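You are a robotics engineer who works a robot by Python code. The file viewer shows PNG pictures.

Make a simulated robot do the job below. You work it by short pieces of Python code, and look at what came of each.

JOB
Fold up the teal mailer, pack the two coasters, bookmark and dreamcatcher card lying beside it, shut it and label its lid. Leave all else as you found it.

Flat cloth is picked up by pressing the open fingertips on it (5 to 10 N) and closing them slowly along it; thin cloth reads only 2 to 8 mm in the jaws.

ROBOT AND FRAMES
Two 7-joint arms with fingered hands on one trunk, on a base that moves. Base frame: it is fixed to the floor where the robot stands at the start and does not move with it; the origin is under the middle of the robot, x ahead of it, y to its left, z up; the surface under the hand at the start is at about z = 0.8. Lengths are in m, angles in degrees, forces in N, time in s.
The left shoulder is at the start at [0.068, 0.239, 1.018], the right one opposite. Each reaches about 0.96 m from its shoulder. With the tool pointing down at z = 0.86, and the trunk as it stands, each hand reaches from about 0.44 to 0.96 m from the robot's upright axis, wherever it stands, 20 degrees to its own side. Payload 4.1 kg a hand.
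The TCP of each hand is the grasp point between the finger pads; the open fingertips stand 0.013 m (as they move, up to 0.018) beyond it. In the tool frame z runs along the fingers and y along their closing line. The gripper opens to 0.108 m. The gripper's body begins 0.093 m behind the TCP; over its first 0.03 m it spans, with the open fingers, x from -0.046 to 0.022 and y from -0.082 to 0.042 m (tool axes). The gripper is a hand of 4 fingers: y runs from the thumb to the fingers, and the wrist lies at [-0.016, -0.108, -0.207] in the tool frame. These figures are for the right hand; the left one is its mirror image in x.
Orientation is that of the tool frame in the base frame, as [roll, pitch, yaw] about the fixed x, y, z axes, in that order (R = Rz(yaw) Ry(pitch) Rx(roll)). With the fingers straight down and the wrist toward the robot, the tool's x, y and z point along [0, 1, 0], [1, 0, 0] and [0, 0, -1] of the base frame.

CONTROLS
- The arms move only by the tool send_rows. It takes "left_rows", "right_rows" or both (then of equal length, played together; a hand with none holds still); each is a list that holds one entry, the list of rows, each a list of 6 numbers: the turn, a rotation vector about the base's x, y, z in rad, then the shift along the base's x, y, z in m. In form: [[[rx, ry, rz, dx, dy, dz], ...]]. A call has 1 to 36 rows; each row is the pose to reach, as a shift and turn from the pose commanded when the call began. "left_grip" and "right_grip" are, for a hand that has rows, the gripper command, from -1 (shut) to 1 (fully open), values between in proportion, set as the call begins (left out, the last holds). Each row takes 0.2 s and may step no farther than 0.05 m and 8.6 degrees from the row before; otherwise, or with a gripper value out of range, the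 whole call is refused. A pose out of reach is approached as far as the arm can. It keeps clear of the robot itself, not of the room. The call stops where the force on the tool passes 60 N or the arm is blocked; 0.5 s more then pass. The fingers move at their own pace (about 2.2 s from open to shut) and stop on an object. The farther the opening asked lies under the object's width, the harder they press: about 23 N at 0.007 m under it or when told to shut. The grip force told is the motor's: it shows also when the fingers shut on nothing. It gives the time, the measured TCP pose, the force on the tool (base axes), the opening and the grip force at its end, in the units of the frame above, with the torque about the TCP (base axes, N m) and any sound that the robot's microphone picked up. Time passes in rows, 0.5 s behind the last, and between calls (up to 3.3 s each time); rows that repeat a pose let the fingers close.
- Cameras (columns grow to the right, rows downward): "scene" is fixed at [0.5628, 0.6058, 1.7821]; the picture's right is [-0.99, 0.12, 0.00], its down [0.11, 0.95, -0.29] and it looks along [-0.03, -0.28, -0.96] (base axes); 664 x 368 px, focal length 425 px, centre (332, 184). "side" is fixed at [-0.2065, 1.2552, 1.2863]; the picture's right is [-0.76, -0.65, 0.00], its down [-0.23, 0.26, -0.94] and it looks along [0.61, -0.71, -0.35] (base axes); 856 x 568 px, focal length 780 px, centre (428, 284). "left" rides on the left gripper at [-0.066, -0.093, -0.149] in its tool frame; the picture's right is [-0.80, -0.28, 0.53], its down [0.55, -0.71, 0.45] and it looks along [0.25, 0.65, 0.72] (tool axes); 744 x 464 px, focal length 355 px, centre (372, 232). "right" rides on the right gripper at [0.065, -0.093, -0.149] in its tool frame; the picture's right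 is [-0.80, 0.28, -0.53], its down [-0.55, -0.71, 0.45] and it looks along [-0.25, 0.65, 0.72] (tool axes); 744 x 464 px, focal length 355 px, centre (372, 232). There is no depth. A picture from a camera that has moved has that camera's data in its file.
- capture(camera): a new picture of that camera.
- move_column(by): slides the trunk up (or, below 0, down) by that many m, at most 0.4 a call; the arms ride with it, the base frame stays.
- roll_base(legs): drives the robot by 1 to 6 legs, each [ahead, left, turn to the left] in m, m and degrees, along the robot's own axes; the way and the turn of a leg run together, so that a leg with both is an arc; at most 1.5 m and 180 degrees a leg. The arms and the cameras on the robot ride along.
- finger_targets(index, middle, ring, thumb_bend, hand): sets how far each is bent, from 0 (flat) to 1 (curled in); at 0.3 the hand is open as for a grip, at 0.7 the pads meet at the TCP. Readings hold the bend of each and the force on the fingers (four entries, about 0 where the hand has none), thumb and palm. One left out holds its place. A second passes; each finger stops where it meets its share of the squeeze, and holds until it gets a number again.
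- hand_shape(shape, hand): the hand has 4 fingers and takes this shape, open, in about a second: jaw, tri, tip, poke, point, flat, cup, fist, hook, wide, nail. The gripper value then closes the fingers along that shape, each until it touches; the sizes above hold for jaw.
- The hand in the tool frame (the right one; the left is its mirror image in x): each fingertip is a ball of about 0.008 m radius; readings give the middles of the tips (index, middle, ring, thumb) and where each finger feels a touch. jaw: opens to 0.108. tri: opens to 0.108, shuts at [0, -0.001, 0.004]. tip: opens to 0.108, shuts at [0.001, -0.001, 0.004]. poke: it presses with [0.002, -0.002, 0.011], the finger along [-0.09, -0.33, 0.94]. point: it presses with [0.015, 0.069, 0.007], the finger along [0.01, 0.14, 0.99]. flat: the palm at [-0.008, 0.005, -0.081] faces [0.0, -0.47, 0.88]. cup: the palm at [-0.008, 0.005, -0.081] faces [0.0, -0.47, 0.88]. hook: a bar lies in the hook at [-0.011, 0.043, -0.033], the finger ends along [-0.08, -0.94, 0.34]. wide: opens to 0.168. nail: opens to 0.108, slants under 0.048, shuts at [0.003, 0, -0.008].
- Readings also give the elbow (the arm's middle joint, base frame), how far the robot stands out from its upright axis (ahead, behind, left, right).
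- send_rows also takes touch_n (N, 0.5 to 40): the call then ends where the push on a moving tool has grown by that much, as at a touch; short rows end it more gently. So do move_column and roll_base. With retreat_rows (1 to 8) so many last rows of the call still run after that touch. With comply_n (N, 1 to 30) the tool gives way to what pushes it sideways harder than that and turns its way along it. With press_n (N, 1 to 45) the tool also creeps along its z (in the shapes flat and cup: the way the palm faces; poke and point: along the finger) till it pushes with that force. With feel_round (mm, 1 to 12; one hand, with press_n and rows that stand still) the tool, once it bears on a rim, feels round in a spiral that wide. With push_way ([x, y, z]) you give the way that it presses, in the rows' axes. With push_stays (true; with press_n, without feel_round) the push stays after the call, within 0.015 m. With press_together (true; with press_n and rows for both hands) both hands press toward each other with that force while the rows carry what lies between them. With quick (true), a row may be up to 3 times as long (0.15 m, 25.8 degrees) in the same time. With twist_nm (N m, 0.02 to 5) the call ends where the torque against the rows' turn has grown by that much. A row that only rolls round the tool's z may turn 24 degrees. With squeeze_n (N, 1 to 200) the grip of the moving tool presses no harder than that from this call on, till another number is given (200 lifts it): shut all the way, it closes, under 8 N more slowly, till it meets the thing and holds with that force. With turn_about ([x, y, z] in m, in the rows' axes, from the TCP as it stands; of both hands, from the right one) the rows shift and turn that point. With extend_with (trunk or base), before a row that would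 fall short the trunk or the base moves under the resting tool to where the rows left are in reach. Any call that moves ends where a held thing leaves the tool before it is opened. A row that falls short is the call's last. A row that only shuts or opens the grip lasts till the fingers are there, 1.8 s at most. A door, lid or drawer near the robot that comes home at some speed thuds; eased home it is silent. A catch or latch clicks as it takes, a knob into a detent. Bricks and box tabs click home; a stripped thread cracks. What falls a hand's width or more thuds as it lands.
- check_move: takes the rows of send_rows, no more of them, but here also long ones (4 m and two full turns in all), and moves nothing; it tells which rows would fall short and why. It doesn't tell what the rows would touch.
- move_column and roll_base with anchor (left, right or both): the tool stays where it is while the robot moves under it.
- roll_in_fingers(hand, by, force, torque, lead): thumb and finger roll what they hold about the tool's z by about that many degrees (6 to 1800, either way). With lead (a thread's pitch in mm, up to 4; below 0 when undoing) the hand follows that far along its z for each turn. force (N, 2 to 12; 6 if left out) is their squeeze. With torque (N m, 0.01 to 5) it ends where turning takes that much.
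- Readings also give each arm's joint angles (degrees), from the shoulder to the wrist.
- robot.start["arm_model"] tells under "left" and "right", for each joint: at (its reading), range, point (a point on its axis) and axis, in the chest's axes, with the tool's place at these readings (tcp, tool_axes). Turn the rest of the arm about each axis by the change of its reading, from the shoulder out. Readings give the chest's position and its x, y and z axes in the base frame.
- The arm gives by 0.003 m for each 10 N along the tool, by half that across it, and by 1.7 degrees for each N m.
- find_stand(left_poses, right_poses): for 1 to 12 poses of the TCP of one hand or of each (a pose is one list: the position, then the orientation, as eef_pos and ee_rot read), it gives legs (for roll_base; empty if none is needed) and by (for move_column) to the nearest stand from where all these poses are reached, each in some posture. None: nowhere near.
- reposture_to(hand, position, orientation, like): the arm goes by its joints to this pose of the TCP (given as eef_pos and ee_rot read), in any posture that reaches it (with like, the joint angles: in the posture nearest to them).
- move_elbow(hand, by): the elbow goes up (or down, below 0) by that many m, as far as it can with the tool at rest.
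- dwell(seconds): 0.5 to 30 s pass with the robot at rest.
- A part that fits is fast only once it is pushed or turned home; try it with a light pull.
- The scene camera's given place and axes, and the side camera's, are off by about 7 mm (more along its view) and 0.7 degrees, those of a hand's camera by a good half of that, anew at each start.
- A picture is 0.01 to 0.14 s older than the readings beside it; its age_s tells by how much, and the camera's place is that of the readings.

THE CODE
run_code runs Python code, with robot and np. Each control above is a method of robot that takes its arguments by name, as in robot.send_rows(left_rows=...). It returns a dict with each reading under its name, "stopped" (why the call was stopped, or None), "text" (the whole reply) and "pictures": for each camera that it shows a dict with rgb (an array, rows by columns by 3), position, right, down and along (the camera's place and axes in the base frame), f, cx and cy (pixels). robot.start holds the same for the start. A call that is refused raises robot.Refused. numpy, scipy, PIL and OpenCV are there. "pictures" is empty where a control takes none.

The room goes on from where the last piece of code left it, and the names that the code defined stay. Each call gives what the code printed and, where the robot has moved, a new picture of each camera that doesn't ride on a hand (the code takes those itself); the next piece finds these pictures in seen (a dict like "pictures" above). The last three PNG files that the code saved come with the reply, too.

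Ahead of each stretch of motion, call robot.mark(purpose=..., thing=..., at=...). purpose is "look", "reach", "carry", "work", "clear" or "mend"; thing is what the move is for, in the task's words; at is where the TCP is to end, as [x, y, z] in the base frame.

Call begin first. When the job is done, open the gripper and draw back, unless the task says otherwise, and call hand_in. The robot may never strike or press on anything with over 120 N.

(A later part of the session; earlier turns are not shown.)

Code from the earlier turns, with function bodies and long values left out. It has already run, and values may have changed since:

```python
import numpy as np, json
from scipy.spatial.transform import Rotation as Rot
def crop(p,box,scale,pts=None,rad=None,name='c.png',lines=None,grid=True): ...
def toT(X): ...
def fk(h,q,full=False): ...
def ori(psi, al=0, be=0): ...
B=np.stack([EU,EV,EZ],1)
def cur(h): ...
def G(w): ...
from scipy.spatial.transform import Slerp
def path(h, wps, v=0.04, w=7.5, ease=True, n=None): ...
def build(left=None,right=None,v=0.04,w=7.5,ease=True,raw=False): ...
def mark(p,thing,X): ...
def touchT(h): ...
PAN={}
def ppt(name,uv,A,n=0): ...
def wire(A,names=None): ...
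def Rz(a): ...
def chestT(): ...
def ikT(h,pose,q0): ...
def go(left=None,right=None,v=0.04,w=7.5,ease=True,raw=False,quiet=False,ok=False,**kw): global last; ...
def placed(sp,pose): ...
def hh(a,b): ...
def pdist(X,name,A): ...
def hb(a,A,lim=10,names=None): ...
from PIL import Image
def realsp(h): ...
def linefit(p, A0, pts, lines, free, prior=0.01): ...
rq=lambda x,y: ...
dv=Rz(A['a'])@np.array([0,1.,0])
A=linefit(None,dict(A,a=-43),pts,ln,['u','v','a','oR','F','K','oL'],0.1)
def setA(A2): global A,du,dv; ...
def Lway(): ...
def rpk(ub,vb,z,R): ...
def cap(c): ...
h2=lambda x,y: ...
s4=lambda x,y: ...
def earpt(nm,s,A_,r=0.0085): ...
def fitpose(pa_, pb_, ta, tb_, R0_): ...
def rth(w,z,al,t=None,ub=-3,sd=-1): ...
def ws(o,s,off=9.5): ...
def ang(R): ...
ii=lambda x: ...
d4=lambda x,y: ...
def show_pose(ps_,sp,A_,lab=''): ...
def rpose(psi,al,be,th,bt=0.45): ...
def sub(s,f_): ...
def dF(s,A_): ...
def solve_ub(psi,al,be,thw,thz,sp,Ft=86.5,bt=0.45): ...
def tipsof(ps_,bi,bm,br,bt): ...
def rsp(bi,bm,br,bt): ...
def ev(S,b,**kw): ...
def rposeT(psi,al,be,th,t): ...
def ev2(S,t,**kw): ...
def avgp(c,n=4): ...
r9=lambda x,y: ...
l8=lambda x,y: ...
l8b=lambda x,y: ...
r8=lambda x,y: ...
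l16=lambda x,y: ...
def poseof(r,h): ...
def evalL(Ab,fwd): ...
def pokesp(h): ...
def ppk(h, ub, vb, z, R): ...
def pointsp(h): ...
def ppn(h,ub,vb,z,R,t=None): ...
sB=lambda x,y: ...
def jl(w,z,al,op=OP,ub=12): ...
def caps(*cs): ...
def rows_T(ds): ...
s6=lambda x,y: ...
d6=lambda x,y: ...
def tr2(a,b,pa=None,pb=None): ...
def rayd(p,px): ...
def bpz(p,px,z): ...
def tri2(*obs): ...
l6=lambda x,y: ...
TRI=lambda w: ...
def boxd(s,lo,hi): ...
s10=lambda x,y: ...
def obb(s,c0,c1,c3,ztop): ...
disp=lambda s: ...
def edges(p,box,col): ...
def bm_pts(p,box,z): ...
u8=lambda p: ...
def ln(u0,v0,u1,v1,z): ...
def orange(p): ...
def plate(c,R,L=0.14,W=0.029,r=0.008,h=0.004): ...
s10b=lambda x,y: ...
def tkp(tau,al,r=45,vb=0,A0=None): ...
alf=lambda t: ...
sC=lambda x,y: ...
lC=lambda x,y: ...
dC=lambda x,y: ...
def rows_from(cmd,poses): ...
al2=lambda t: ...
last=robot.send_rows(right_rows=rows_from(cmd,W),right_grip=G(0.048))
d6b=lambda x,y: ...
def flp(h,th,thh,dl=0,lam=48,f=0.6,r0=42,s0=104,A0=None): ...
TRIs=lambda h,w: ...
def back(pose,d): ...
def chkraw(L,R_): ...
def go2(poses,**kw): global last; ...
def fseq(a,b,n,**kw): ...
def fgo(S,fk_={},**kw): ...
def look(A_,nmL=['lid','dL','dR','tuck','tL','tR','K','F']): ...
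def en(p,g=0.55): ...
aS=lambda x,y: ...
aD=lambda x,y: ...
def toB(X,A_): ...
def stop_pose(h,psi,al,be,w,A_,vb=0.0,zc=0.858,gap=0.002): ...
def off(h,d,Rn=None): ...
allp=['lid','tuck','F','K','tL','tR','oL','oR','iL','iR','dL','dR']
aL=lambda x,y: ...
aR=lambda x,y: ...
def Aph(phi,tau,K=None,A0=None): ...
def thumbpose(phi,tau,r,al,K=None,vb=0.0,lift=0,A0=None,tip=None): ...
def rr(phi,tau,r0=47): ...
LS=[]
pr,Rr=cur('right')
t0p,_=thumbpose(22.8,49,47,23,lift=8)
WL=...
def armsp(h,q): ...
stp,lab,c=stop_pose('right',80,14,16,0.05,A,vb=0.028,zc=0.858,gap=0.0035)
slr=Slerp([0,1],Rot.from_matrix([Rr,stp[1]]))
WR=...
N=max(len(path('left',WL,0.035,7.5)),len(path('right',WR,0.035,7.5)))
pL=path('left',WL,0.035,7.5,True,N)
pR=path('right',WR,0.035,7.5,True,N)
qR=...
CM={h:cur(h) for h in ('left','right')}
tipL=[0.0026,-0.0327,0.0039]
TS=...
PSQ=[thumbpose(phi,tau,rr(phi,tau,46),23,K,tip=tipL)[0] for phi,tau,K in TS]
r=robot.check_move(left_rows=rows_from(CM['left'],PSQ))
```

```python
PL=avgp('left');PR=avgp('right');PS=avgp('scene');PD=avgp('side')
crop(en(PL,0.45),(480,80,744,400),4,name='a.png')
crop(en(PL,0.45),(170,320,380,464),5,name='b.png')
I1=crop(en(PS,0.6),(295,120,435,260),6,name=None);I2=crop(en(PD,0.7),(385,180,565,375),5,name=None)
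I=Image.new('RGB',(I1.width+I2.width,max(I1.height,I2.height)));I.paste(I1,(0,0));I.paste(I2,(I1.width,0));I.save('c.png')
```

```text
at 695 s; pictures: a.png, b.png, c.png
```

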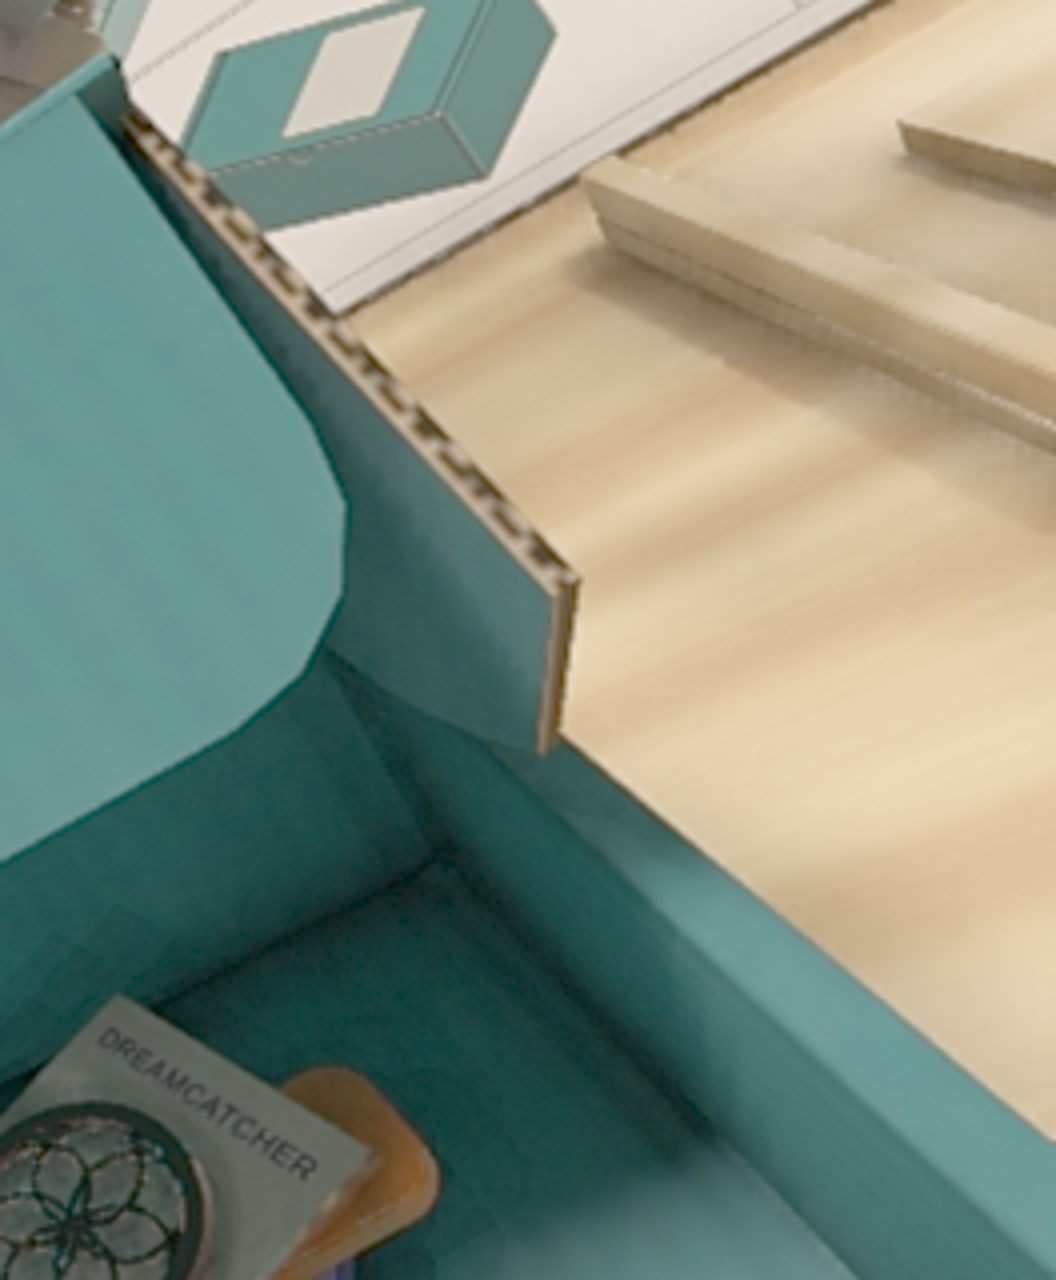

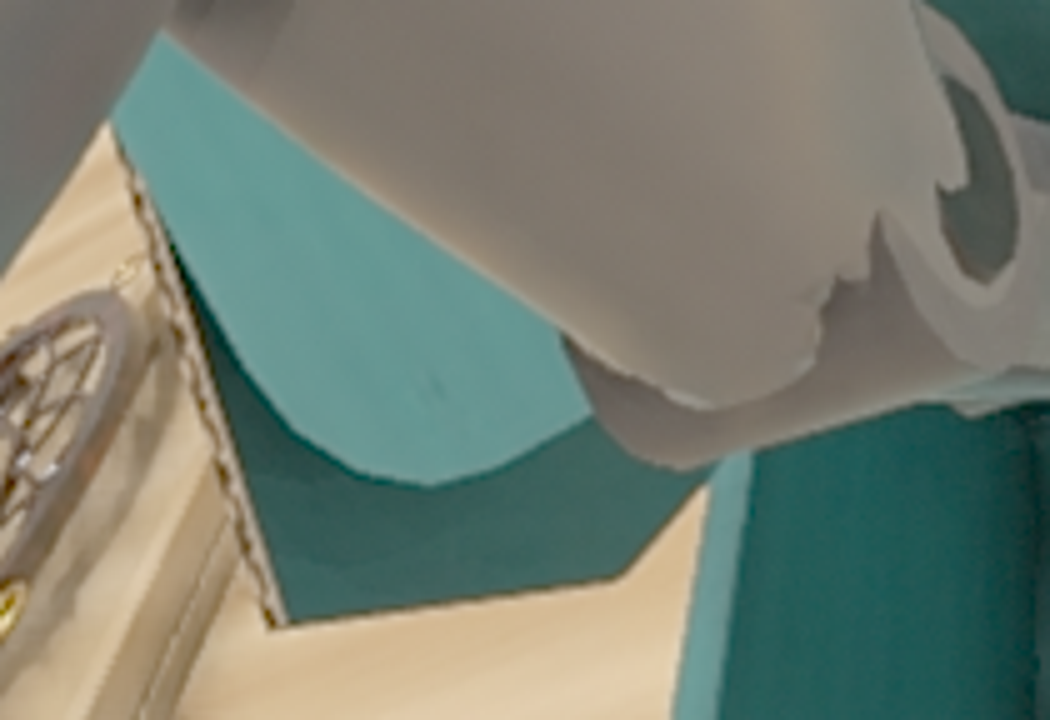

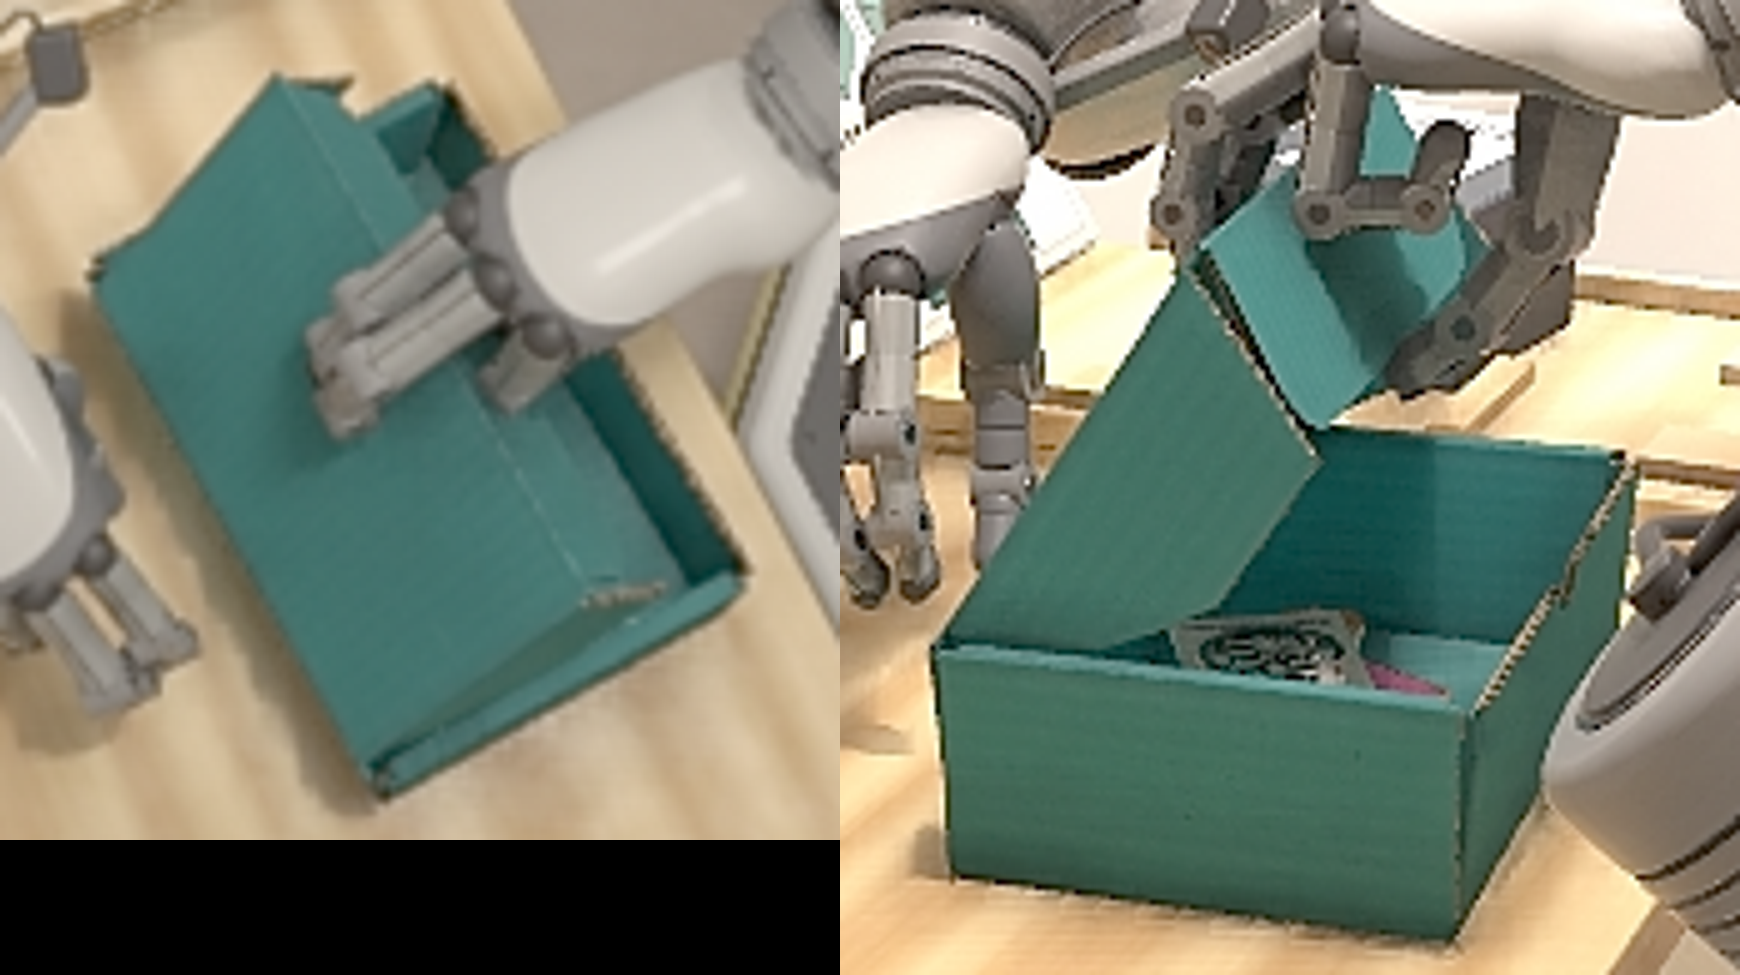

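```python
aL=lambda x,y:np.array([480+x/4,80+y/4]);aL2=lambda x,y:np.array([170+x/5,320+y/5])
aS=lambda x,y:np.array([295+x/6,120+y/6]);aD=lambda x,y:np.array([385+(x-840)/5,180+y/5])
Ac=dict(A,u=-0.033,lid=37,dL=84,dR=84,tuck=100)
ptL=[('lid',(287,-102.5),0,aL(115,60),PL),('dR',(280,-102.5),0,aL(128,120),PL),('dR',(259,-162),0,aL(567,588),PL),('dR',(208,-162),0,aL(548,750),PL),('dL',(259,162),0,aL2(277,626),PL),('dL',(208,162),0,aL2(620,577),PL),('tuck',(287,-97.5),-0.8,aL(78,95),PL)]
lnL=[('tR',(-70,-183),(70,-183),-0.8,aL(562,733),PL),('tR',(-70,-183),(70,-183),-0.8,aL(1055,1140),PL),('tR',(-70,-190),(70,-190),-0.8,aL(600,852),PL),('tR',(-70,-190),(70,-190),-0.8,aL(1040,1270),PL),
 ('tL',(-70,183),(70,183),-0.8,aL2(708,490),PL),('tL',(-70,183),(70,183),-0.8,aL2(672,715),PL),('tL',(-70,190),(70,190),-0.8,aL2(752,460),PL),('tL',(-70,190),(70,190),-0.8,aL2(720,715),PL),
 ('tuck',(349,-80),(349,80),0,aL(0,862),PL),('tuck',(349,-80),(349,80),0,aL(235,730),PL),('base',(73,-100),(73,100),0.8,aL(440,855),PL),('base',(73,-100),(73,100),0.8,aL(165,1003),PL)]
linefit(None,Ac,ptL,lnL,['u','v','a','z','lid','dL','dR','K','tuck'])
ptS=[('lid',(287,-102.5),0,aS(278,73),PS),('K',(142.5,-110.5),0,aS(88,280),PS),('F',(-142.5,-110.5),0,aS(445,85),PS),('F',(-142.5,110.5),0,aS(748,575),PS),('dL',(259,162),0,aS(665,588),PS),('dL',(280,102.5),0,aS(585,602),PS),('dR',(259,-162),0,aS(355,77),PS),
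     ('lid',(287,102.5),0,aD(1200,248),PD),('base',(-74,113),0,aD(1452,940),PD),('base',(74,113),0,aD(950,878),PD),('K',(142.5,110.5),0,aD(931,648),PD),('dL',(208,162),0,aD(1212,603),PD),('dL',(259,162),0,aD(1320,460),PD),('F',(-142.5,-110.5),0,aD(1636,462),PD),('F',(-142.5,110.5),0,aD(1476,712),PD)]
A3=linefit(None,Ac,ptS,[],['u','v','a','lid','dL','dR','K','F','z','roll','pitch'])
A2=linefit(None,Ac,ptS+ptL,lnL,['u','v','a','lid','dL','dR','K','F','tuck'])
for k in ('dL','dR'):
    print(k,(toB(ppt(k,PAN[k][2],A2,-0.8),A2)*1000).round(1).tolist())
print((toB(ppt('tL',PAN['tL'][2],A2,-0.8),A2)*1000).round(1).tolist())
I1=crop(en(PL,0.45),(480,80,744,400),4,name='a.png',lines=wire(A2,['dR','tR','lid','tuck','iR']))
I2=crop(en(PD,0.7),(385,180,565,375),6,name='b.png',lines=wire(A2,['dL','tL','lid','tuck','oL']))
```

```text
{'u': np.float64(-38.0), 'v': np.float64(-78.0), 'a': np.float64(4.4), 'z': np.float64(0.7), 'lid': np.float64(37.6), 'dL': np.float64(87.0), 'dR': np.float64(86.4), 'K': np.float64(84.3), 'tuck': np.float64(102.3)} res [ 1.1  1.   1.2 -3.  -0.1  0.3 -0.1 -1.1  1.5 -0.3 -1.4  0.7 -0.9 -0.9
 -2.9 -6.  -0.4  1.3  0.7  1.1 -0.9 -1.3  0.  -0.1 -0.8  0.8]
{'u': np.float64(-37.4), 'v': np.float64(-77.8), 'a': np.float64(4.5), 'lid': np.float64(37.3), 'dL': np.float64(85.6), 'dR': np.float64(84.5), 'K': np.float64(85.5), 'F': np.float64(85.6), 'z': np.float64(0.1), 'roll': np.float64(0.4), 'pitch': np.float64(1.1)} res [ 0.1  0.  -0.4 -0.9  0.2  0.4  0.2  0.3  0.1  0.6 -0.9  0.5 -0.3  0.2
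  0.2  0.2 -0.1  0.1  0.1 -0.6 -0.2  0.3  1.9 -0.6 -0.1  0.4 -0.3  0.2
  0.2 -0.4]
{'u': np.float64(-37.5), 'v': np.float64(-78.1), 'a': np.float64(4.5), 'lid': np.float64(37.4), 'dL': np.float64(86.3), 'dR': np.float64(86.3), 'K': np.float64(84.4), 'F': np.float64(86.6), 'tuck': np.float64(103.1)} res [ 0.4  0.1 -0.4 -1.1  0.3  0.6  0.   0.6  0.1  0.5 -0.6  0.9  0.4  0.8
 -0.   0.  -0.1  1.5  0.2 -0.9 -0.2  0.1  2.  -1.  -0.   0.  -0.3  0.6
  0.1  1.3  1.2  1.6  1.3 -2.4 -0.2 -0.1 -0.2 -1.4  1.7 -0.1 -1.4  1.1
 -0.7 -0.3 -3.  -5.8 -0.4  1.6  1.4  2.  -0.1 -0.4 -0.  -0.  -0.7  0.7]
dL [[79.4, 103.3, 871.3], [66.3, 104.2, 866.8], [48.3, 105.1, 867.4], [23.2, 106.2, 877.7], [-4.3, 107.1, 893.6], [-31.2, 107.1, 936.9], [8.2, 103.3, 986.1]]
dR [[79.4, -103.3, 871.3], [66.3, -104.2, 866.8], [48.3, -105.1, 867.4], [23.2, -106.1, 877.7], [-4.3, -107.1, 893.6], [-31.2, -107.1, 936.9], [8.2, -103.3, 986.1]]
[[-70.5, 113.0, 871.8], [-70.5, 106.0, 872.0], [70.5, 106.0, 872.0], [70.5, 113.0, 871.8]]
at 695 s; pictures: a.png, b.png
```

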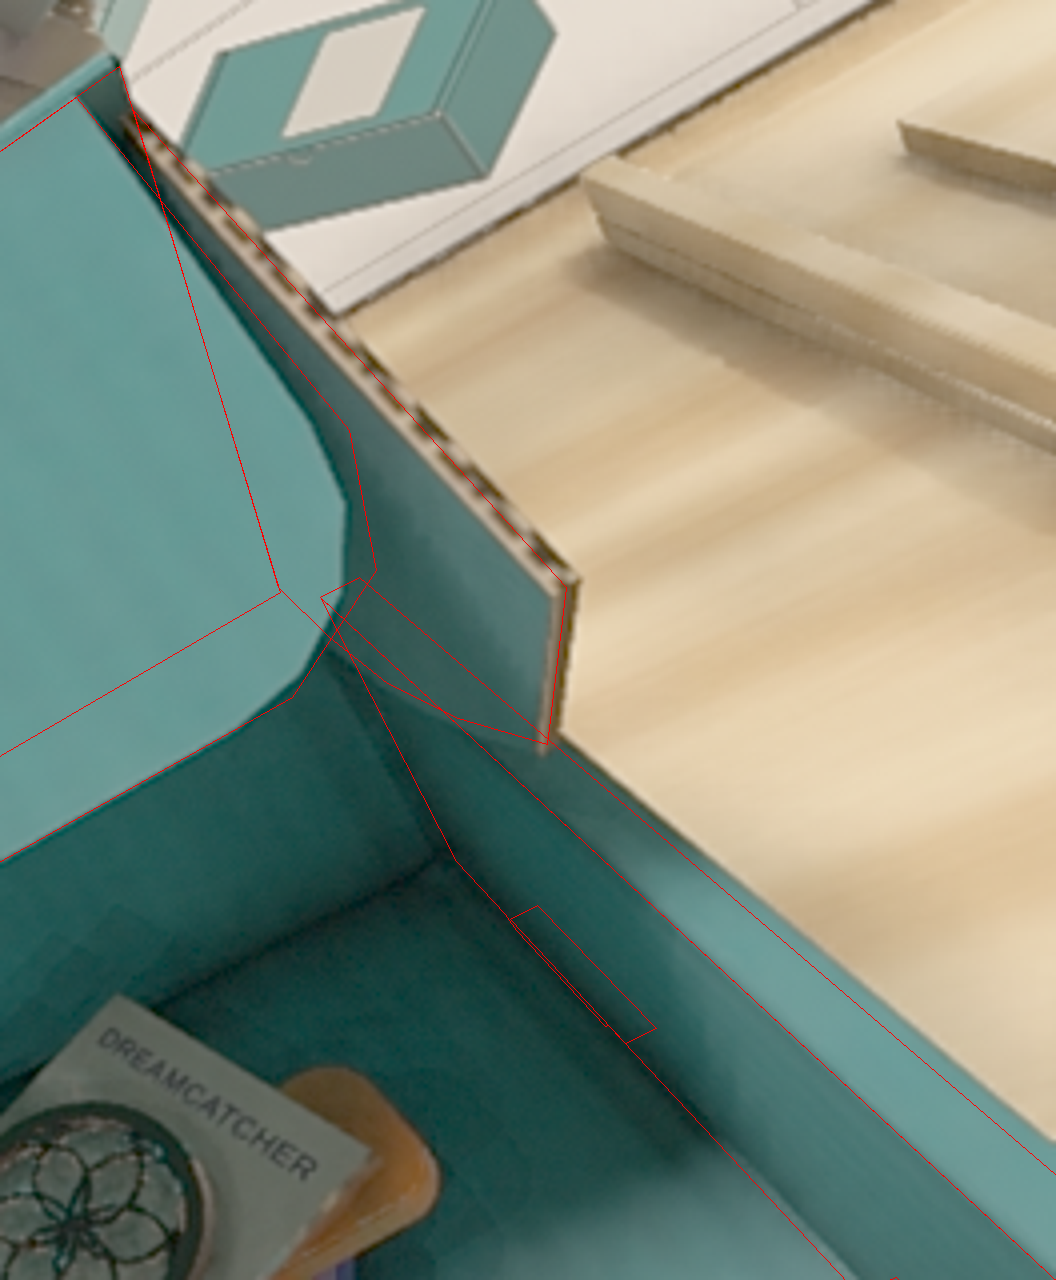

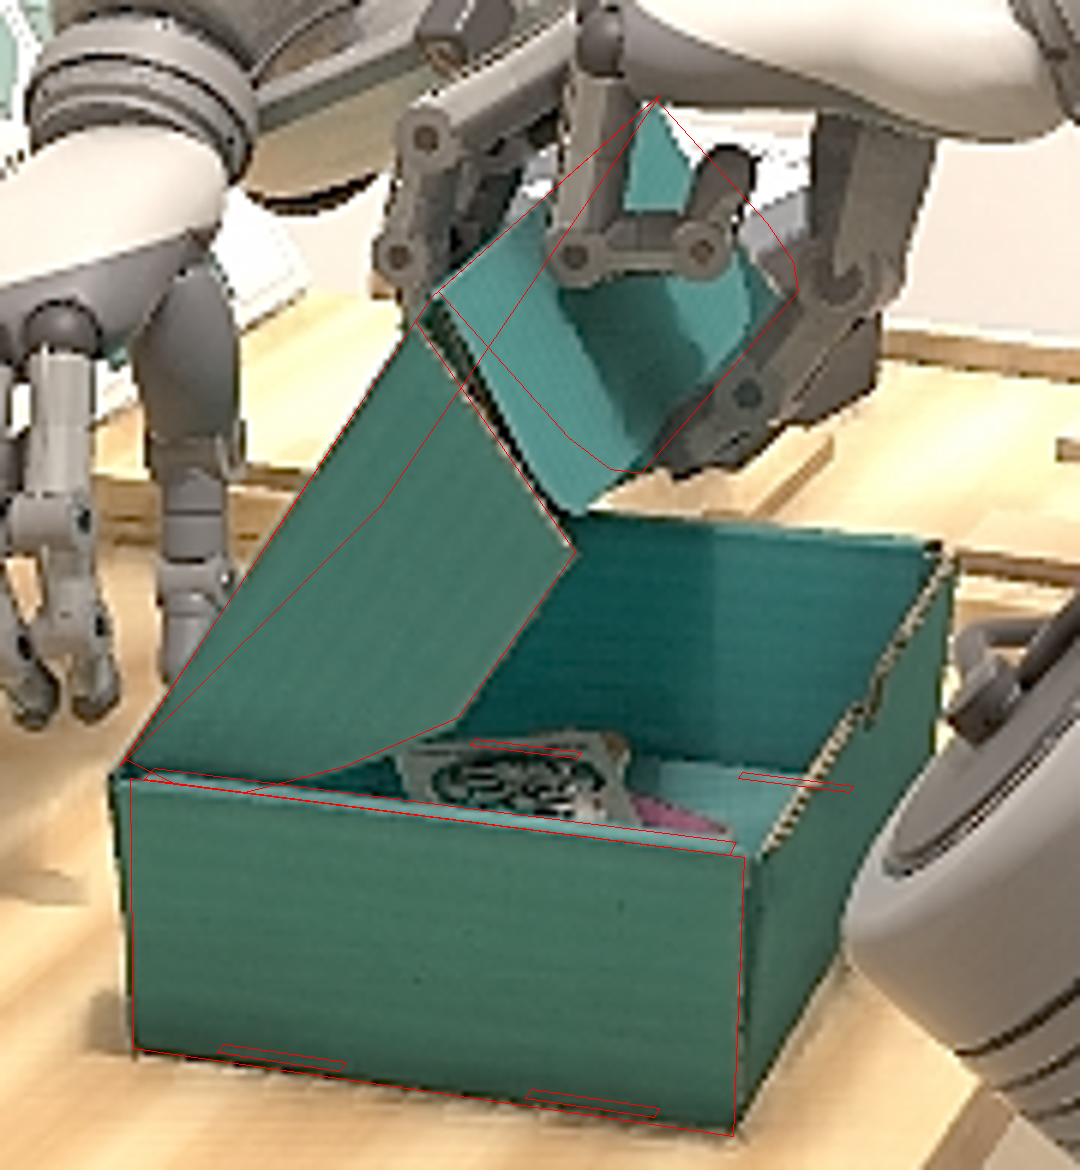

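```python
aD6=lambda x,y:np.array([385+x/6,180+y/6])
lnT=[('tuck',(287,97.5),(331,97.5),0,aD6(500,385),PD),('tuck',(287,97.5),(331,97.5),0,aD6(545,462),PD),('tuck',(287,-97.5),(331,-97.5),0,aL(200,268),PL),('tuck',(287,-97.5),(331,-97.5),0,aL(300,405),PL),('tuck',(349,-80),(349,80),0,aL(0,862),PL),('tuck',(349,-80),(349,80),0,aL(235,730),PL),('tuck',(349,-80),(349,80),0,aD6(625,482),PD)]
A4=linefit(None,A2,[],lnT,['tuck'])
setA(dict(A4,F=86))
p_,R_=cur('left')
print('tool touch',last['left_touch'])
for a in touchT('left'):
    print([(k,pdist(a[None]/1000,k,A)[1].round(1).tolist()) for k in ('lid','tuck')])
s=realsp('left')
for k in ('lid','tuck'):
    dd,q=pdist(s[0],k,A);dd=(dd-s[1])*1000
    print(k,[(l,round(float(d),1),q_.round().tolist()) for l,d,q_ in zip(s[2],dd,q) if d<5])
print(ang(Rz(-A['a'])@R_),ang(Rz(-A['a'])@CM['left'][1]))
print(last['left_mean force'],last['left_wrist_torque'])
print(hb(realsp('right'),A,40,allp))
crop(en(PD,0.7),(385,180,565,375),6,name='b.png',lines=wire(A,['dL','tL','lid','tuck','oL']))
```

```text
{'tuck': np.float64(113.8)} res [ 0.5  0.  -0.6 -1.1  0.2  0.2  0.7]
tool touch [[-0.0099, 0.0376, 0.0055], [0.0086, 0.0368, 0.0039], [0.0298, 0.0221, -0.0323], [0.0025, -0.0208, -0.0023]]
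[('lid', [[243.4, -9.9, -4.9]]), ('tuck', [[300.1, -9.9, 41.9]])]
[('lid', [[245.4, 8.6, -3.9]]), ('tuck', [[300.2, 8.6, 39.6]])]
[('lid', [[283.5, 28.9, 6.7]]), ('tuck', [[294.5, 28.9, 0.5]])]
[('lid', [[258.5, 1.1, 52.3]]), ('tuck', [[346.3, 1.1, 4.9]])]
lid [('i3', 4.8, [252.0, -10.0, -14.0]), ('i3', 1.5, [244.0, -10.0, -10.0]), ('m3', 1.0, [244.0, 9.0, -9.0])]
tuck [('r1', 2.6, [297.0, 27.0, -13.0]), ('r2', 2.6, [297.0, 27.0, -13.0]), ('t3', 0.9, [354.0, -0.0, -9.0]), ('t3', -4.0, [354.0, -0.0, -1.0]), ('t3', -0.5, [353.0, 0.0, 7.0])]
(1, 25, 0) (1, 23, 0)
Traceback (most recent call last):
  File "code406", line 14, in <module>
    print(last['left_mean force'],last['left_wrist_torque'])
          ~~~~^^^^^^^^^^^^^^^^^^^
KeyError: 'left_mean force'
at 695 s; pictures: none, as the robot has not moved
```

```python
Wf=0.08
def fingpose(phi,tau,r,al=42,K=None,vb=0.0,lift=0,A0=None,tip=(0,0.048,0.004)):
    A_=Aph(phi,tau,K,A0);R=Rz(A_['a'])@ori(0,al)
    return (ppt('tuck',(287+r,vb),A_,-(8.3+lift))-R@np.array(tip),R),A_
tiR=np.array([0.0093,0.0331,0.0034]);ttR=np.array([-0.0037,-0.0331,0.0028])
def lidpose(phi,s,be=18,K=None,vb=-0.0,lift=0,A0=None):
    A_=Aph(phi,57,K,A0)
    e=(tiR-ttR)/np.linalg.norm(tiR-ttR);z=np.array([0,0,1.]);z=z-e*(z@e);z/=np.linalg.norm(z);Mt=np.c_[np.cross(e,z),e,z]
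    b=np.radians(be);e2=np.array([0,1.,0]);z2=np.array([-np.sin(b),0,-np.cos(b)]);Mw=np.c_[np.cross(e2,z2),e2,z2]
    R=Rz(A_['a'])@Mw@Mt.T
    return (ppt('lid',(142.5+s,vb),A_,-(8.3+lift))-R@((tiR+ttR)/2),R),A_
m=cur('left');Rm_=m[1]
def rotal(R,d): return Rot.from_rotvec(-dv*np.radians(d)).as_matrix()@R
print(ang(rotal(Rm_,10)))
yv=Rm_[:,1];up=np.array([0,0,1.])
f0,_=fingpose(31.8,57,45,42,lift=9)
print('target',f0[0],m[0])
seqL=[(m[0]-0.005*up,Rm_,0.056),(m[0]+0.001*up,Rm_,0.064),(m[0]+0.004*up-0.003*yv,Rm_,0.074),(m[0]+0.007*up-0.009*yv,Rm_,0.08),(m[0]+0.012*up-0.014*yv,Rm_,0.08),(m[0]+0.024*up-0.020*yv,Rm_,0.08),(m[0]+0.042*up-0.027*yv,rotal(Rm_,2),0.08),(m[0]+0.056*up-0.040*yv,rotal(Rm_,6),0.08),(m[0]+0.060*up-0.058*yv,rotal(Rm_,11),0.08),(f0[0]+[0.006,0,0.005],rotal(f0[1],-2),0.08),(f0[0],f0[1],0.08)]
cr=ppt('lid',(287,0),A)
for p_,R_,w in seqL:
    s=placed(TRIs('left',w),(p_,R_))
    th_=np.array([l[0]=='t' for l in s[2]]);d=(np.linalg.norm((toB(s[0],A)-toB(cr,A))[:,[0,2]],axis=1)-s[1])*1000
    print((p_*1000).round(),w,'thumb r',round(d[th_].min()),hb(s,A,12,['lid','F']),[ (t,hb(s,dict(A,tuck=t),6,['tuck']).get('tuck')) for t in (57,75,95)])
print()
TS=[(31.8,57),(36,63),(41,70),(46,77),(51,85),(56,93),(61,100),(66,101),(72,100)]
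rf=lambda phi,tau:45-7.7*np.radians(phi+tau-89)
sf=lambda phi:99-7.7*np.radians(phi-32)
qR=np.array(last['right_joint angles']);qL=np.array(last['left_joint angles'])
for phi,tau in TS+[(90,100)]:
    pl_,A_=fingpose(min(phi,72),tau,rf(min(phi,72),tau));pr_,Ar=lidpose(phi,sf(phi))
    sL=placed(TRIs('left',Wf),pl_);sR=placed(TRIs('right',0.05),pr_)
    qR,e,mR,_=ikT('right',pr_,qR);qL,e2,mL,_=ikT('left',pl_,qL)
    print(phi,tau,(pl_[0]*1000).round(),hb(sL,A_,15,['lid','tuck','F']),'|',(pr_[0]*1000).round(),ang(pr_[1]),hb(sR,Ar,8,['lid']),hh(sL,sR),round(e,3),round(mR),round(e2,3),round(mL),hh(armsp('right',qR)[:3],sL)[0],hh(armsp('right',qR)[:3],armsp('left',qL)[:3])[0])
```

```text
(6, 35, 0)
target [-0.11570894 -0.08424944  0.98108102] [-0.04241496 -0.07932798  0.9468    ]
[-42. -79. 942.] 0.056 thumb r 62 {'lid': (-8, 'm3')} [(57, (-7, 'r3')), (75, (-8, 'r1')), (95, (-10, 'r1'))]
[-42. -79. 948.] 0.064 thumb r 63 {'lid': (-2, 'r1')} [(57, (-9, 'r1')), (75, (-7, 'r1')), (95, (-5, 'r1'))]
[-45. -80. 950.] 0.074 thumb r 67 {'lid': (1, 'r1')} [(57, (-10, 'r2')), (75, (-5, 'r1')), (95, (-2, 'r1'))]
[-51. -80. 950.] 0.08 thumb r 73 {'lid': (2, 'm3')} [(57, (-10, 'r2')), (75, (-3, 'r1')), (95, (2, 'r1'))]
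[-55. -81. 953.] 0.08 thumb r 78 {'lid': (-1, 'm3')} [(57, (-10, 'r2')), (75, (2, 'r1')), (95, (6, 'i2'))]
[-60. -81. 962.] 0.08 thumb r 80 {'lid': (0, 'm3')} [(57, (-4, 'r2')), (75, (5, 'i2')), (95, (5, 'i2'))]
[-67. -82. 977.] 0.08 thumb r 78 {'lid': (2, 'm3')} [(57, (3, 'm3')), (75, (3, 'm3')), (95, (3, 'm3'))]
[-79. -83. 986.] 0.08 thumb r 85 {'lid': (7, 'i3')} [(57, None), (75, None), (95, None)]
[-95. -85. 982.] 0.08 thumb r 100 {} [(57, None), (75, None), (95, None)]
[-110.  -84.  986.] 0.08 thumb r 111 {} [(57, None), (75, None), (95, None)]
[-116.  -84.  981.] 0.08 thumb r 118 {} [(57, None), (75, None), (95, None)]

31.8 57 [-116.  -84.  972.] {'tuck': (0, 'i3')} | [  2. -76. 960.] (84, -3, 18) {'lid': (0, 'i3')} (76, 'm3', 'i3') 0.0 45 0.0 18 165 270
36 63 [-124.  -85.  958.] {'tuck': (0, 'i3')} | [ -4. -76. 956.] (84, -3, 18) {'lid': (0, 'i3')} (74, 'm3', 'i3') 0.0 48 0.0 18 175 283
41 70 [-132.  -86.  942.] {'tuck': (0, 'i3')} | [-11. -77. 951.] (84, -3, 18) {'lid': (0, 'i3')} (71, 'm3', 'i3') 0.0 48 0.0 19 183 289
46 77 [-137.  -86.  925.] {'tuck': (0, 'i3')} | [-17. -77. 945.] (84, -3, 18) {'lid': (0, 'i3')} (68, 'm3', 'i3') 0.0 48 0.0 20 190 292
51 85 [-140.  -86.  909.] {'tuck': (0, 'i3')} | [-23. -77. 938.] (84, -3, 18) {'lid': (0, 'i3')} (64, 'm3', 'i3') 0.0 48 0.0 21 194 294
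56 93 [-141.  -86.  893.] {'tuck': (0, 'i3')} | [-28. -78. 932.] (84, -3, 18) {'lid': (-1, 'i3')} (60, 'm3', 'i3') 0.0 48 0.0 21 197 295
61 100 [-141.  -86.  879.] {'tuck': (0, 'i3')} | [-32. -78. 925.] (84, -3, 18) {'lid': (-1, 'i3')} (57, 'm3', 'i3') 0.0 48 0.0 22 199 294
66 101 [-143.  -86.  867.] {'tuck': (0, 'i3')} | [-36. -79. 917.] (84, -3, 18) {'lid': (-1, 'i3')} (57, 'm3', 'i3') 0.0 48 0.0 22 202 295
72 100 [-145.  -87.  852.] {'lid': (14, 'm2'), 'tuck': (0, 'i3'), 'F': (7, 'm3')} | [-40. -79. 908.] (84, -3, 18) {'lid': (-1, 'm3')} (57, 'm3', 'i3') 0.0 48 0.0 23 205 295
90 100 [-145.  -87.  852.] {'lid': (14, 'm2'), 'tuck': (0, 'i3'), 'F': (7, 'm3')} | [-44. -79. 880.] (84, -3, 18) {'lid': (-6, 'm3')} (49, 'm3', 'i3') 0.0 49 0.0 23 183 282
at 695 s; pictures: none, as the robot has not moved
```

```python
f0,_=fingpose(31.8,57,45,42,lift=10)
def mo(z,y,d=0): return (m[0]+z*0.001*up-y*0.001*yv,rotal(Rm_,d))
seqL=[(m[0]-0.005*up,rotal(Rm_,-1)),mo(1,0),mo(4,2),mo(8,4),mo(16,7),mo(31,9),mo(47,15,2),mo(60,31,6),mo(66,53,11),(f0[0]+[0.010,0,0.009],rotal(f0[1],-2.5)),(f0[0]+[0.002,0,0.002],rotal(f0[1],-0.5)),f0]
ws=[0.056,0.064,0.074]+[0.08]*9
r0_,_=lidpose(31.8,99,16,lift=9)
pr,Rr=cur('right');CM['right']=(pr,Rr)
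slr=Slerp([0,1],Rot.from_matrix([Rr,r0_[1]]))
ts=[0,0,0.02,0.08,0.17,0.29,0.43,0.58,0.73,0.86,0.96,1]
mid=np.array([0.075,-0.074,0.945])
seqR=[((1-t)**2*pr+2*t*(1-t)*mid+t*t*r0_[0],slr(t).as_matrix()) for t in ts]
for a_,w,b_ in zip(seqL,ws,seqR):
    s=placed(TRIs('left',w),a_);sR=placed(TRIs('right',0.05),b_)
    th_=np.array([l[0]=='t' for l in s[2]]);d=(np.linalg.norm((toB(s[0],A)-toB(cr,A))[:,[0,2]],axis=1)-s[1])*1000
    print((a_[0]*1000).round(),'thumb r',round(d[th_].min()),hb(s,A,12,['lid','F']),'|',(b_[0]*1000).round(),hb(sR,A,20,['lid','K','dR']),hh(s,sR))
r=robot.check_move(left_rows=rows_from(CM['left'],seqL),right_rows=rows_from(CM['right'],seqR));print(r['text'][:80])
if 'every row is in reach' in r['text']:
    mark('mend','tuck flap of the teal mailer',f0[0])
    go2({'left':seqL,'right':seqR},left_grip=G(0.08))
    look(dict(A,tuck=57))
```

```text
[-42. -79. 942.] thumb r 61 {'lid': (-8, 'm3')} | [ 83. -73. 853.] {} (87, 'm2', 'palm')
[-42. -79. 948.] thumb r 63 {'lid': (-2, 'r1')} | [ 83. -73. 853.] {} (85, 'i3', 'palm')
[-44. -80. 950.] thumb r 66 {'lid': (0, 'r1')} | [ 82. -73. 857.] {} (82, 'i3', 'palm')
[-46. -80. 953.] thumb r 69 {'lid': (3, 'r1')} | [ 81. -73. 867.] {} (79, 'i3', 'palm')
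[-49. -80. 960.] thumb r 72 {'lid': (8, 'm3')} | [ 78. -73. 882.] {} (79, 'i3', 'palm')
[-51. -80. 974.] thumb r 65 {} | [ 73. -73. 900.] {} (77, 'i3', 'palm')
[-56. -81. 988.] thumb r 63 {} | [ 65. -74. 919.] {} (75, 'i3', 'palm')
[-70. -82. 994.] thumb r 74 {} | [ 54. -74. 935.] {} (82, 'm3', 'palm')
[-90. -84. 991.] thumb r 93 {} | [ 40. -74. 949.] {} (88, 'i3', 't1')
[-106.  -84.  991.] thumb r 106 {} | [ 26. -75. 958.] {} (90, 'i3', 't1')
[-114.  -84.  984.] thumb r 115 {} | [ 14. -75. 963.] {'lid': (12, 'i3')} (86, 'i3', 't2')
[-116.  -84.  982.] thumb r 118 {} | [  9. -75. 965.] {'lid': (9, 'i3')} (83, 'i3', 't2')
every row is in reach
left fingertips at the last pose, as now bent (base frame)
t 698.4 stopped: None
  left T [-117.   -84.8  981.9] rot [137.7, -0.1, 111.4] F [ 0.4 -1.2  0.1] w 0.0795 ff [0.0, 0.0, 0.0, 0.0, 0.1, 0.0] q [32.9, 4.9, -80.2, 111.3, -50.0, -106.7, 75.9]
  right T [  9.2 -73.8 963.9] rot [-177.2, -16.0, -170.2] F [ 0.  -0.6  0.8] w 0.051 ff [1.0, 0.0, 0.0, 0.0, 0.3, 0.1] q [58.9, 37.6, -51.1, 68.9, -78.1, 78.3, 134.9]
     touch T [[-3.5, -38.0, 953.3], None, None, None]
    left dev [-1.3 -0.6 -0.2] torque [0.03 0.   0.01] gf 0.1 bend [0.4, 0.4, 0.95, 0.41]
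    right dev [ 0.1  1.2 -0.8] torque [ 0.01  0.02 -0.02] gf 0.1 bend [0.51, 0.51, 0.95, 0.51]
at 698 s; pictures: scene, side, a.png, b.png, c.png
```

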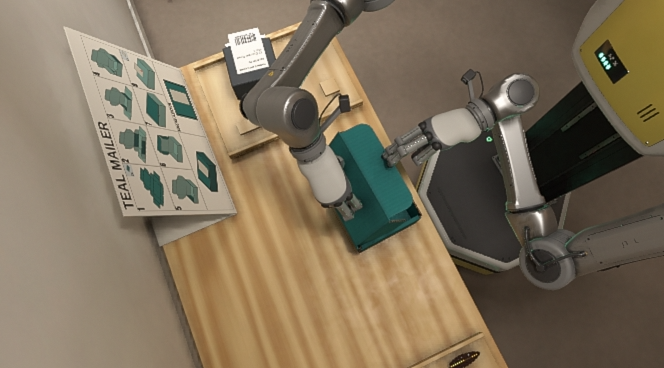

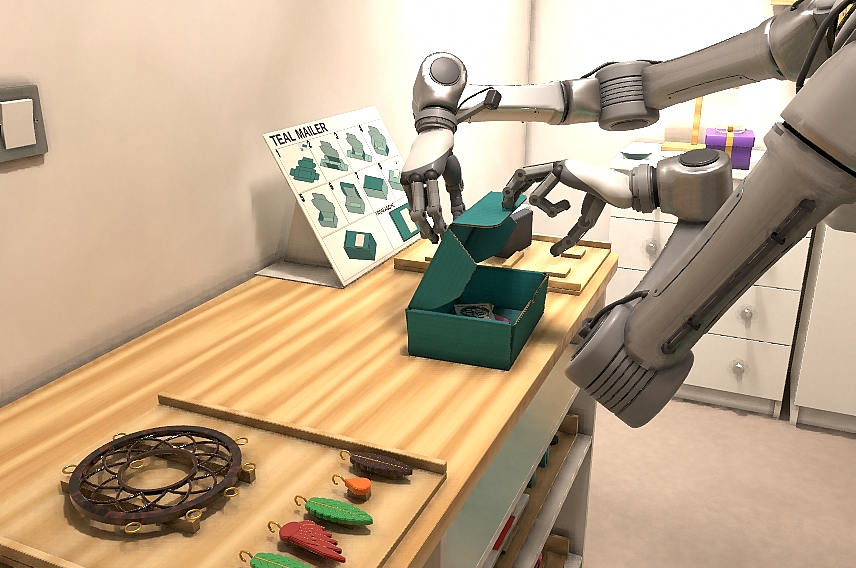

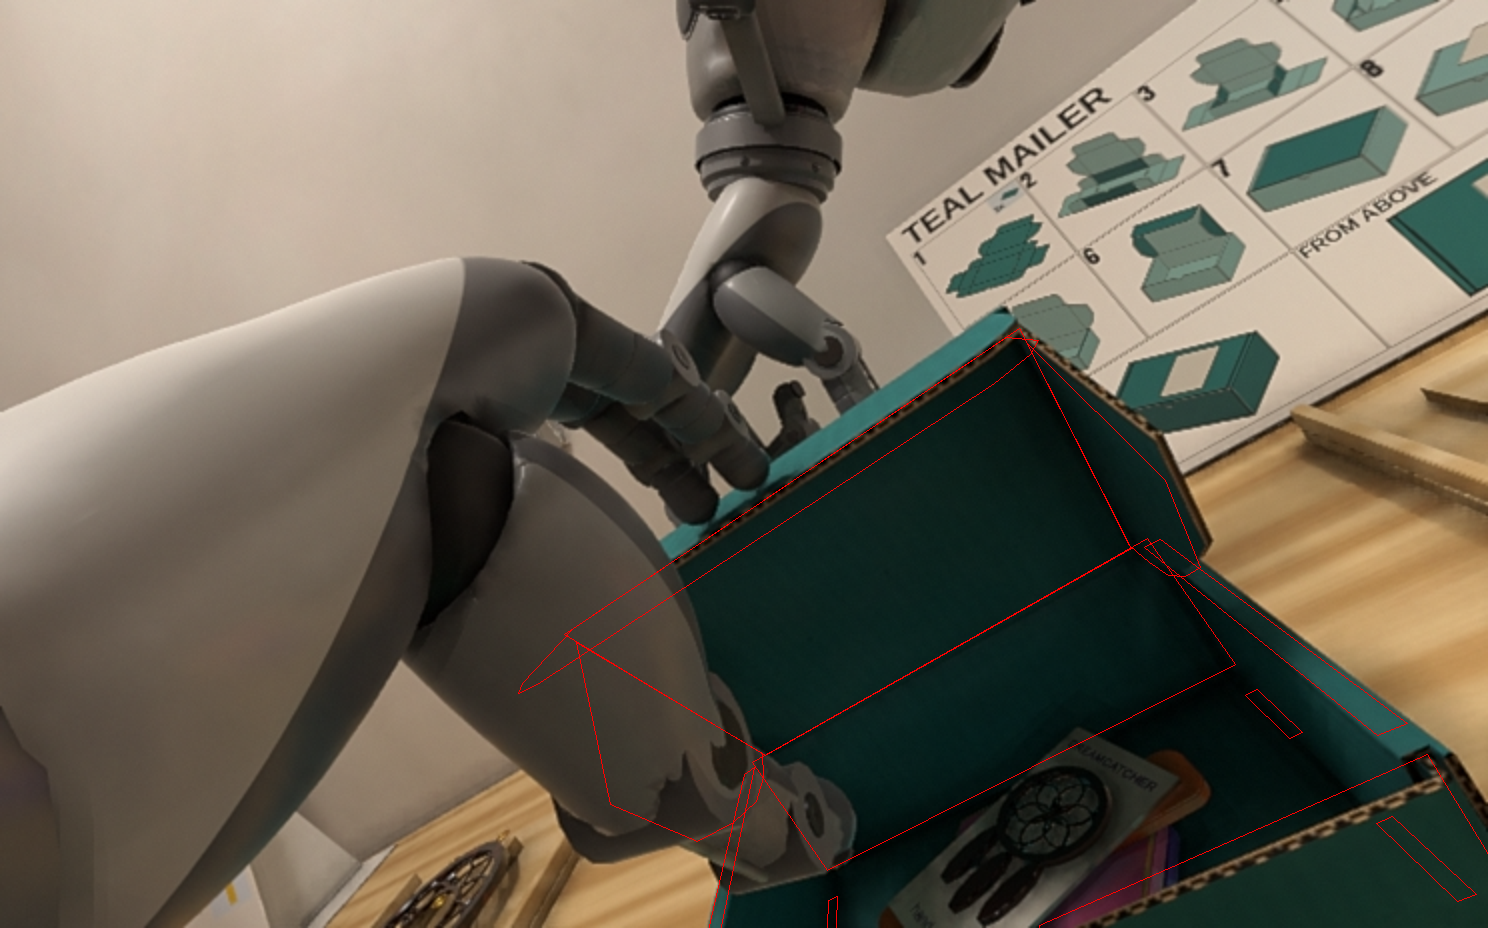

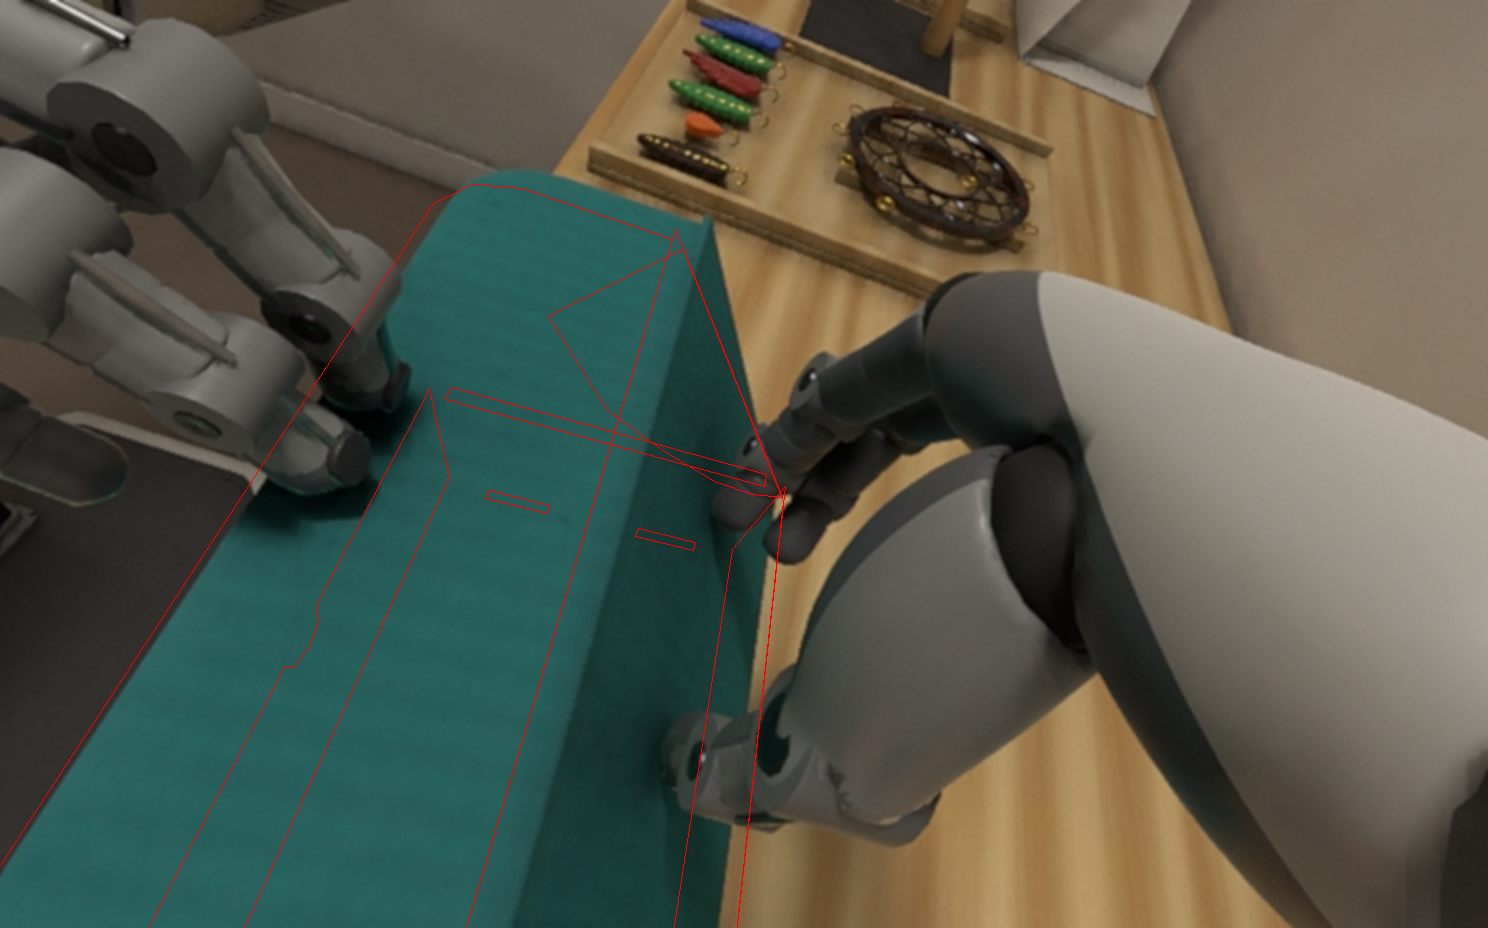

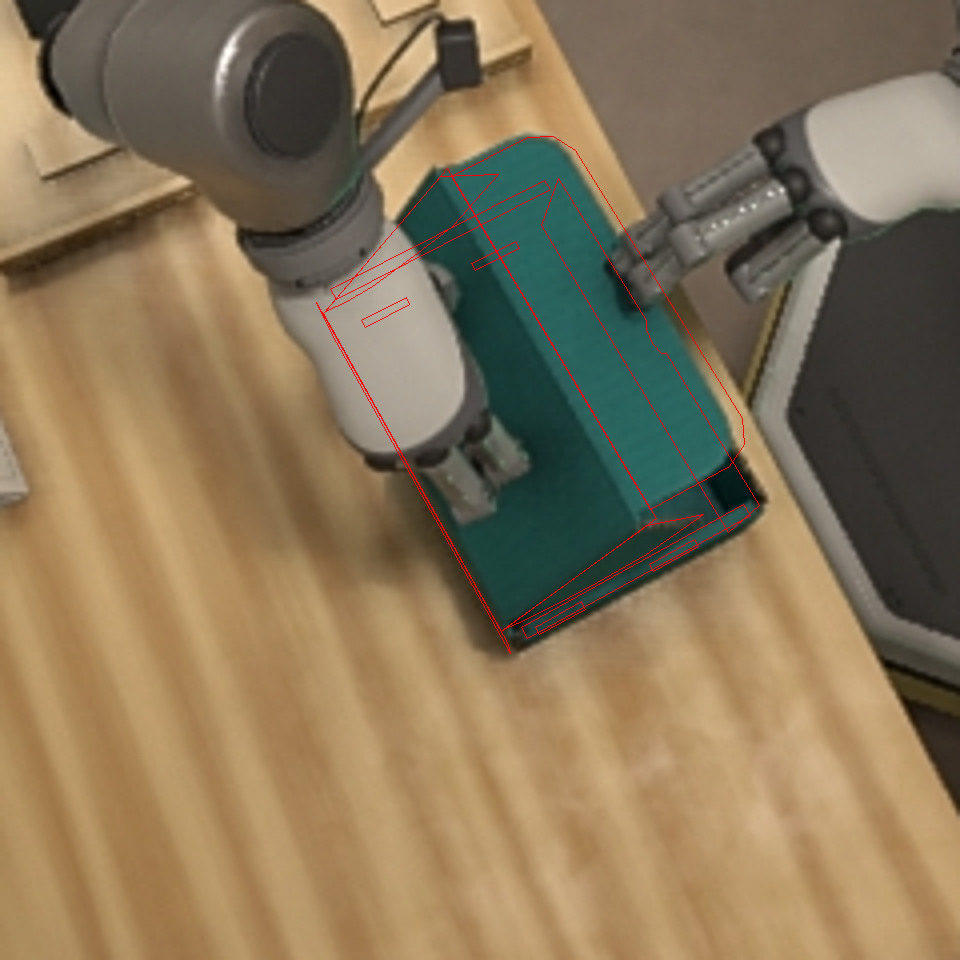

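```python
PL=avgp('left');PR=avgp('right');PS=avgp('scene');PD=avgp('side')
crop(en(PL,0.45),(420,140,744,464),4,name='a.png')
I1=crop(en(PS,0.6),(295,120,435,260),6,name=None);I2=crop(en(PD,0.7),(385,180,565,375),5,name=None)
I=Image.new('RGB',(I1.width+I2.width,max(I1.height,I2.height)));I.paste(I1,(0,0));I.paste(I2,(I1.width,0));I.save('c.png')
```

```text
at 698 s; pictures: a.png, c.png
```

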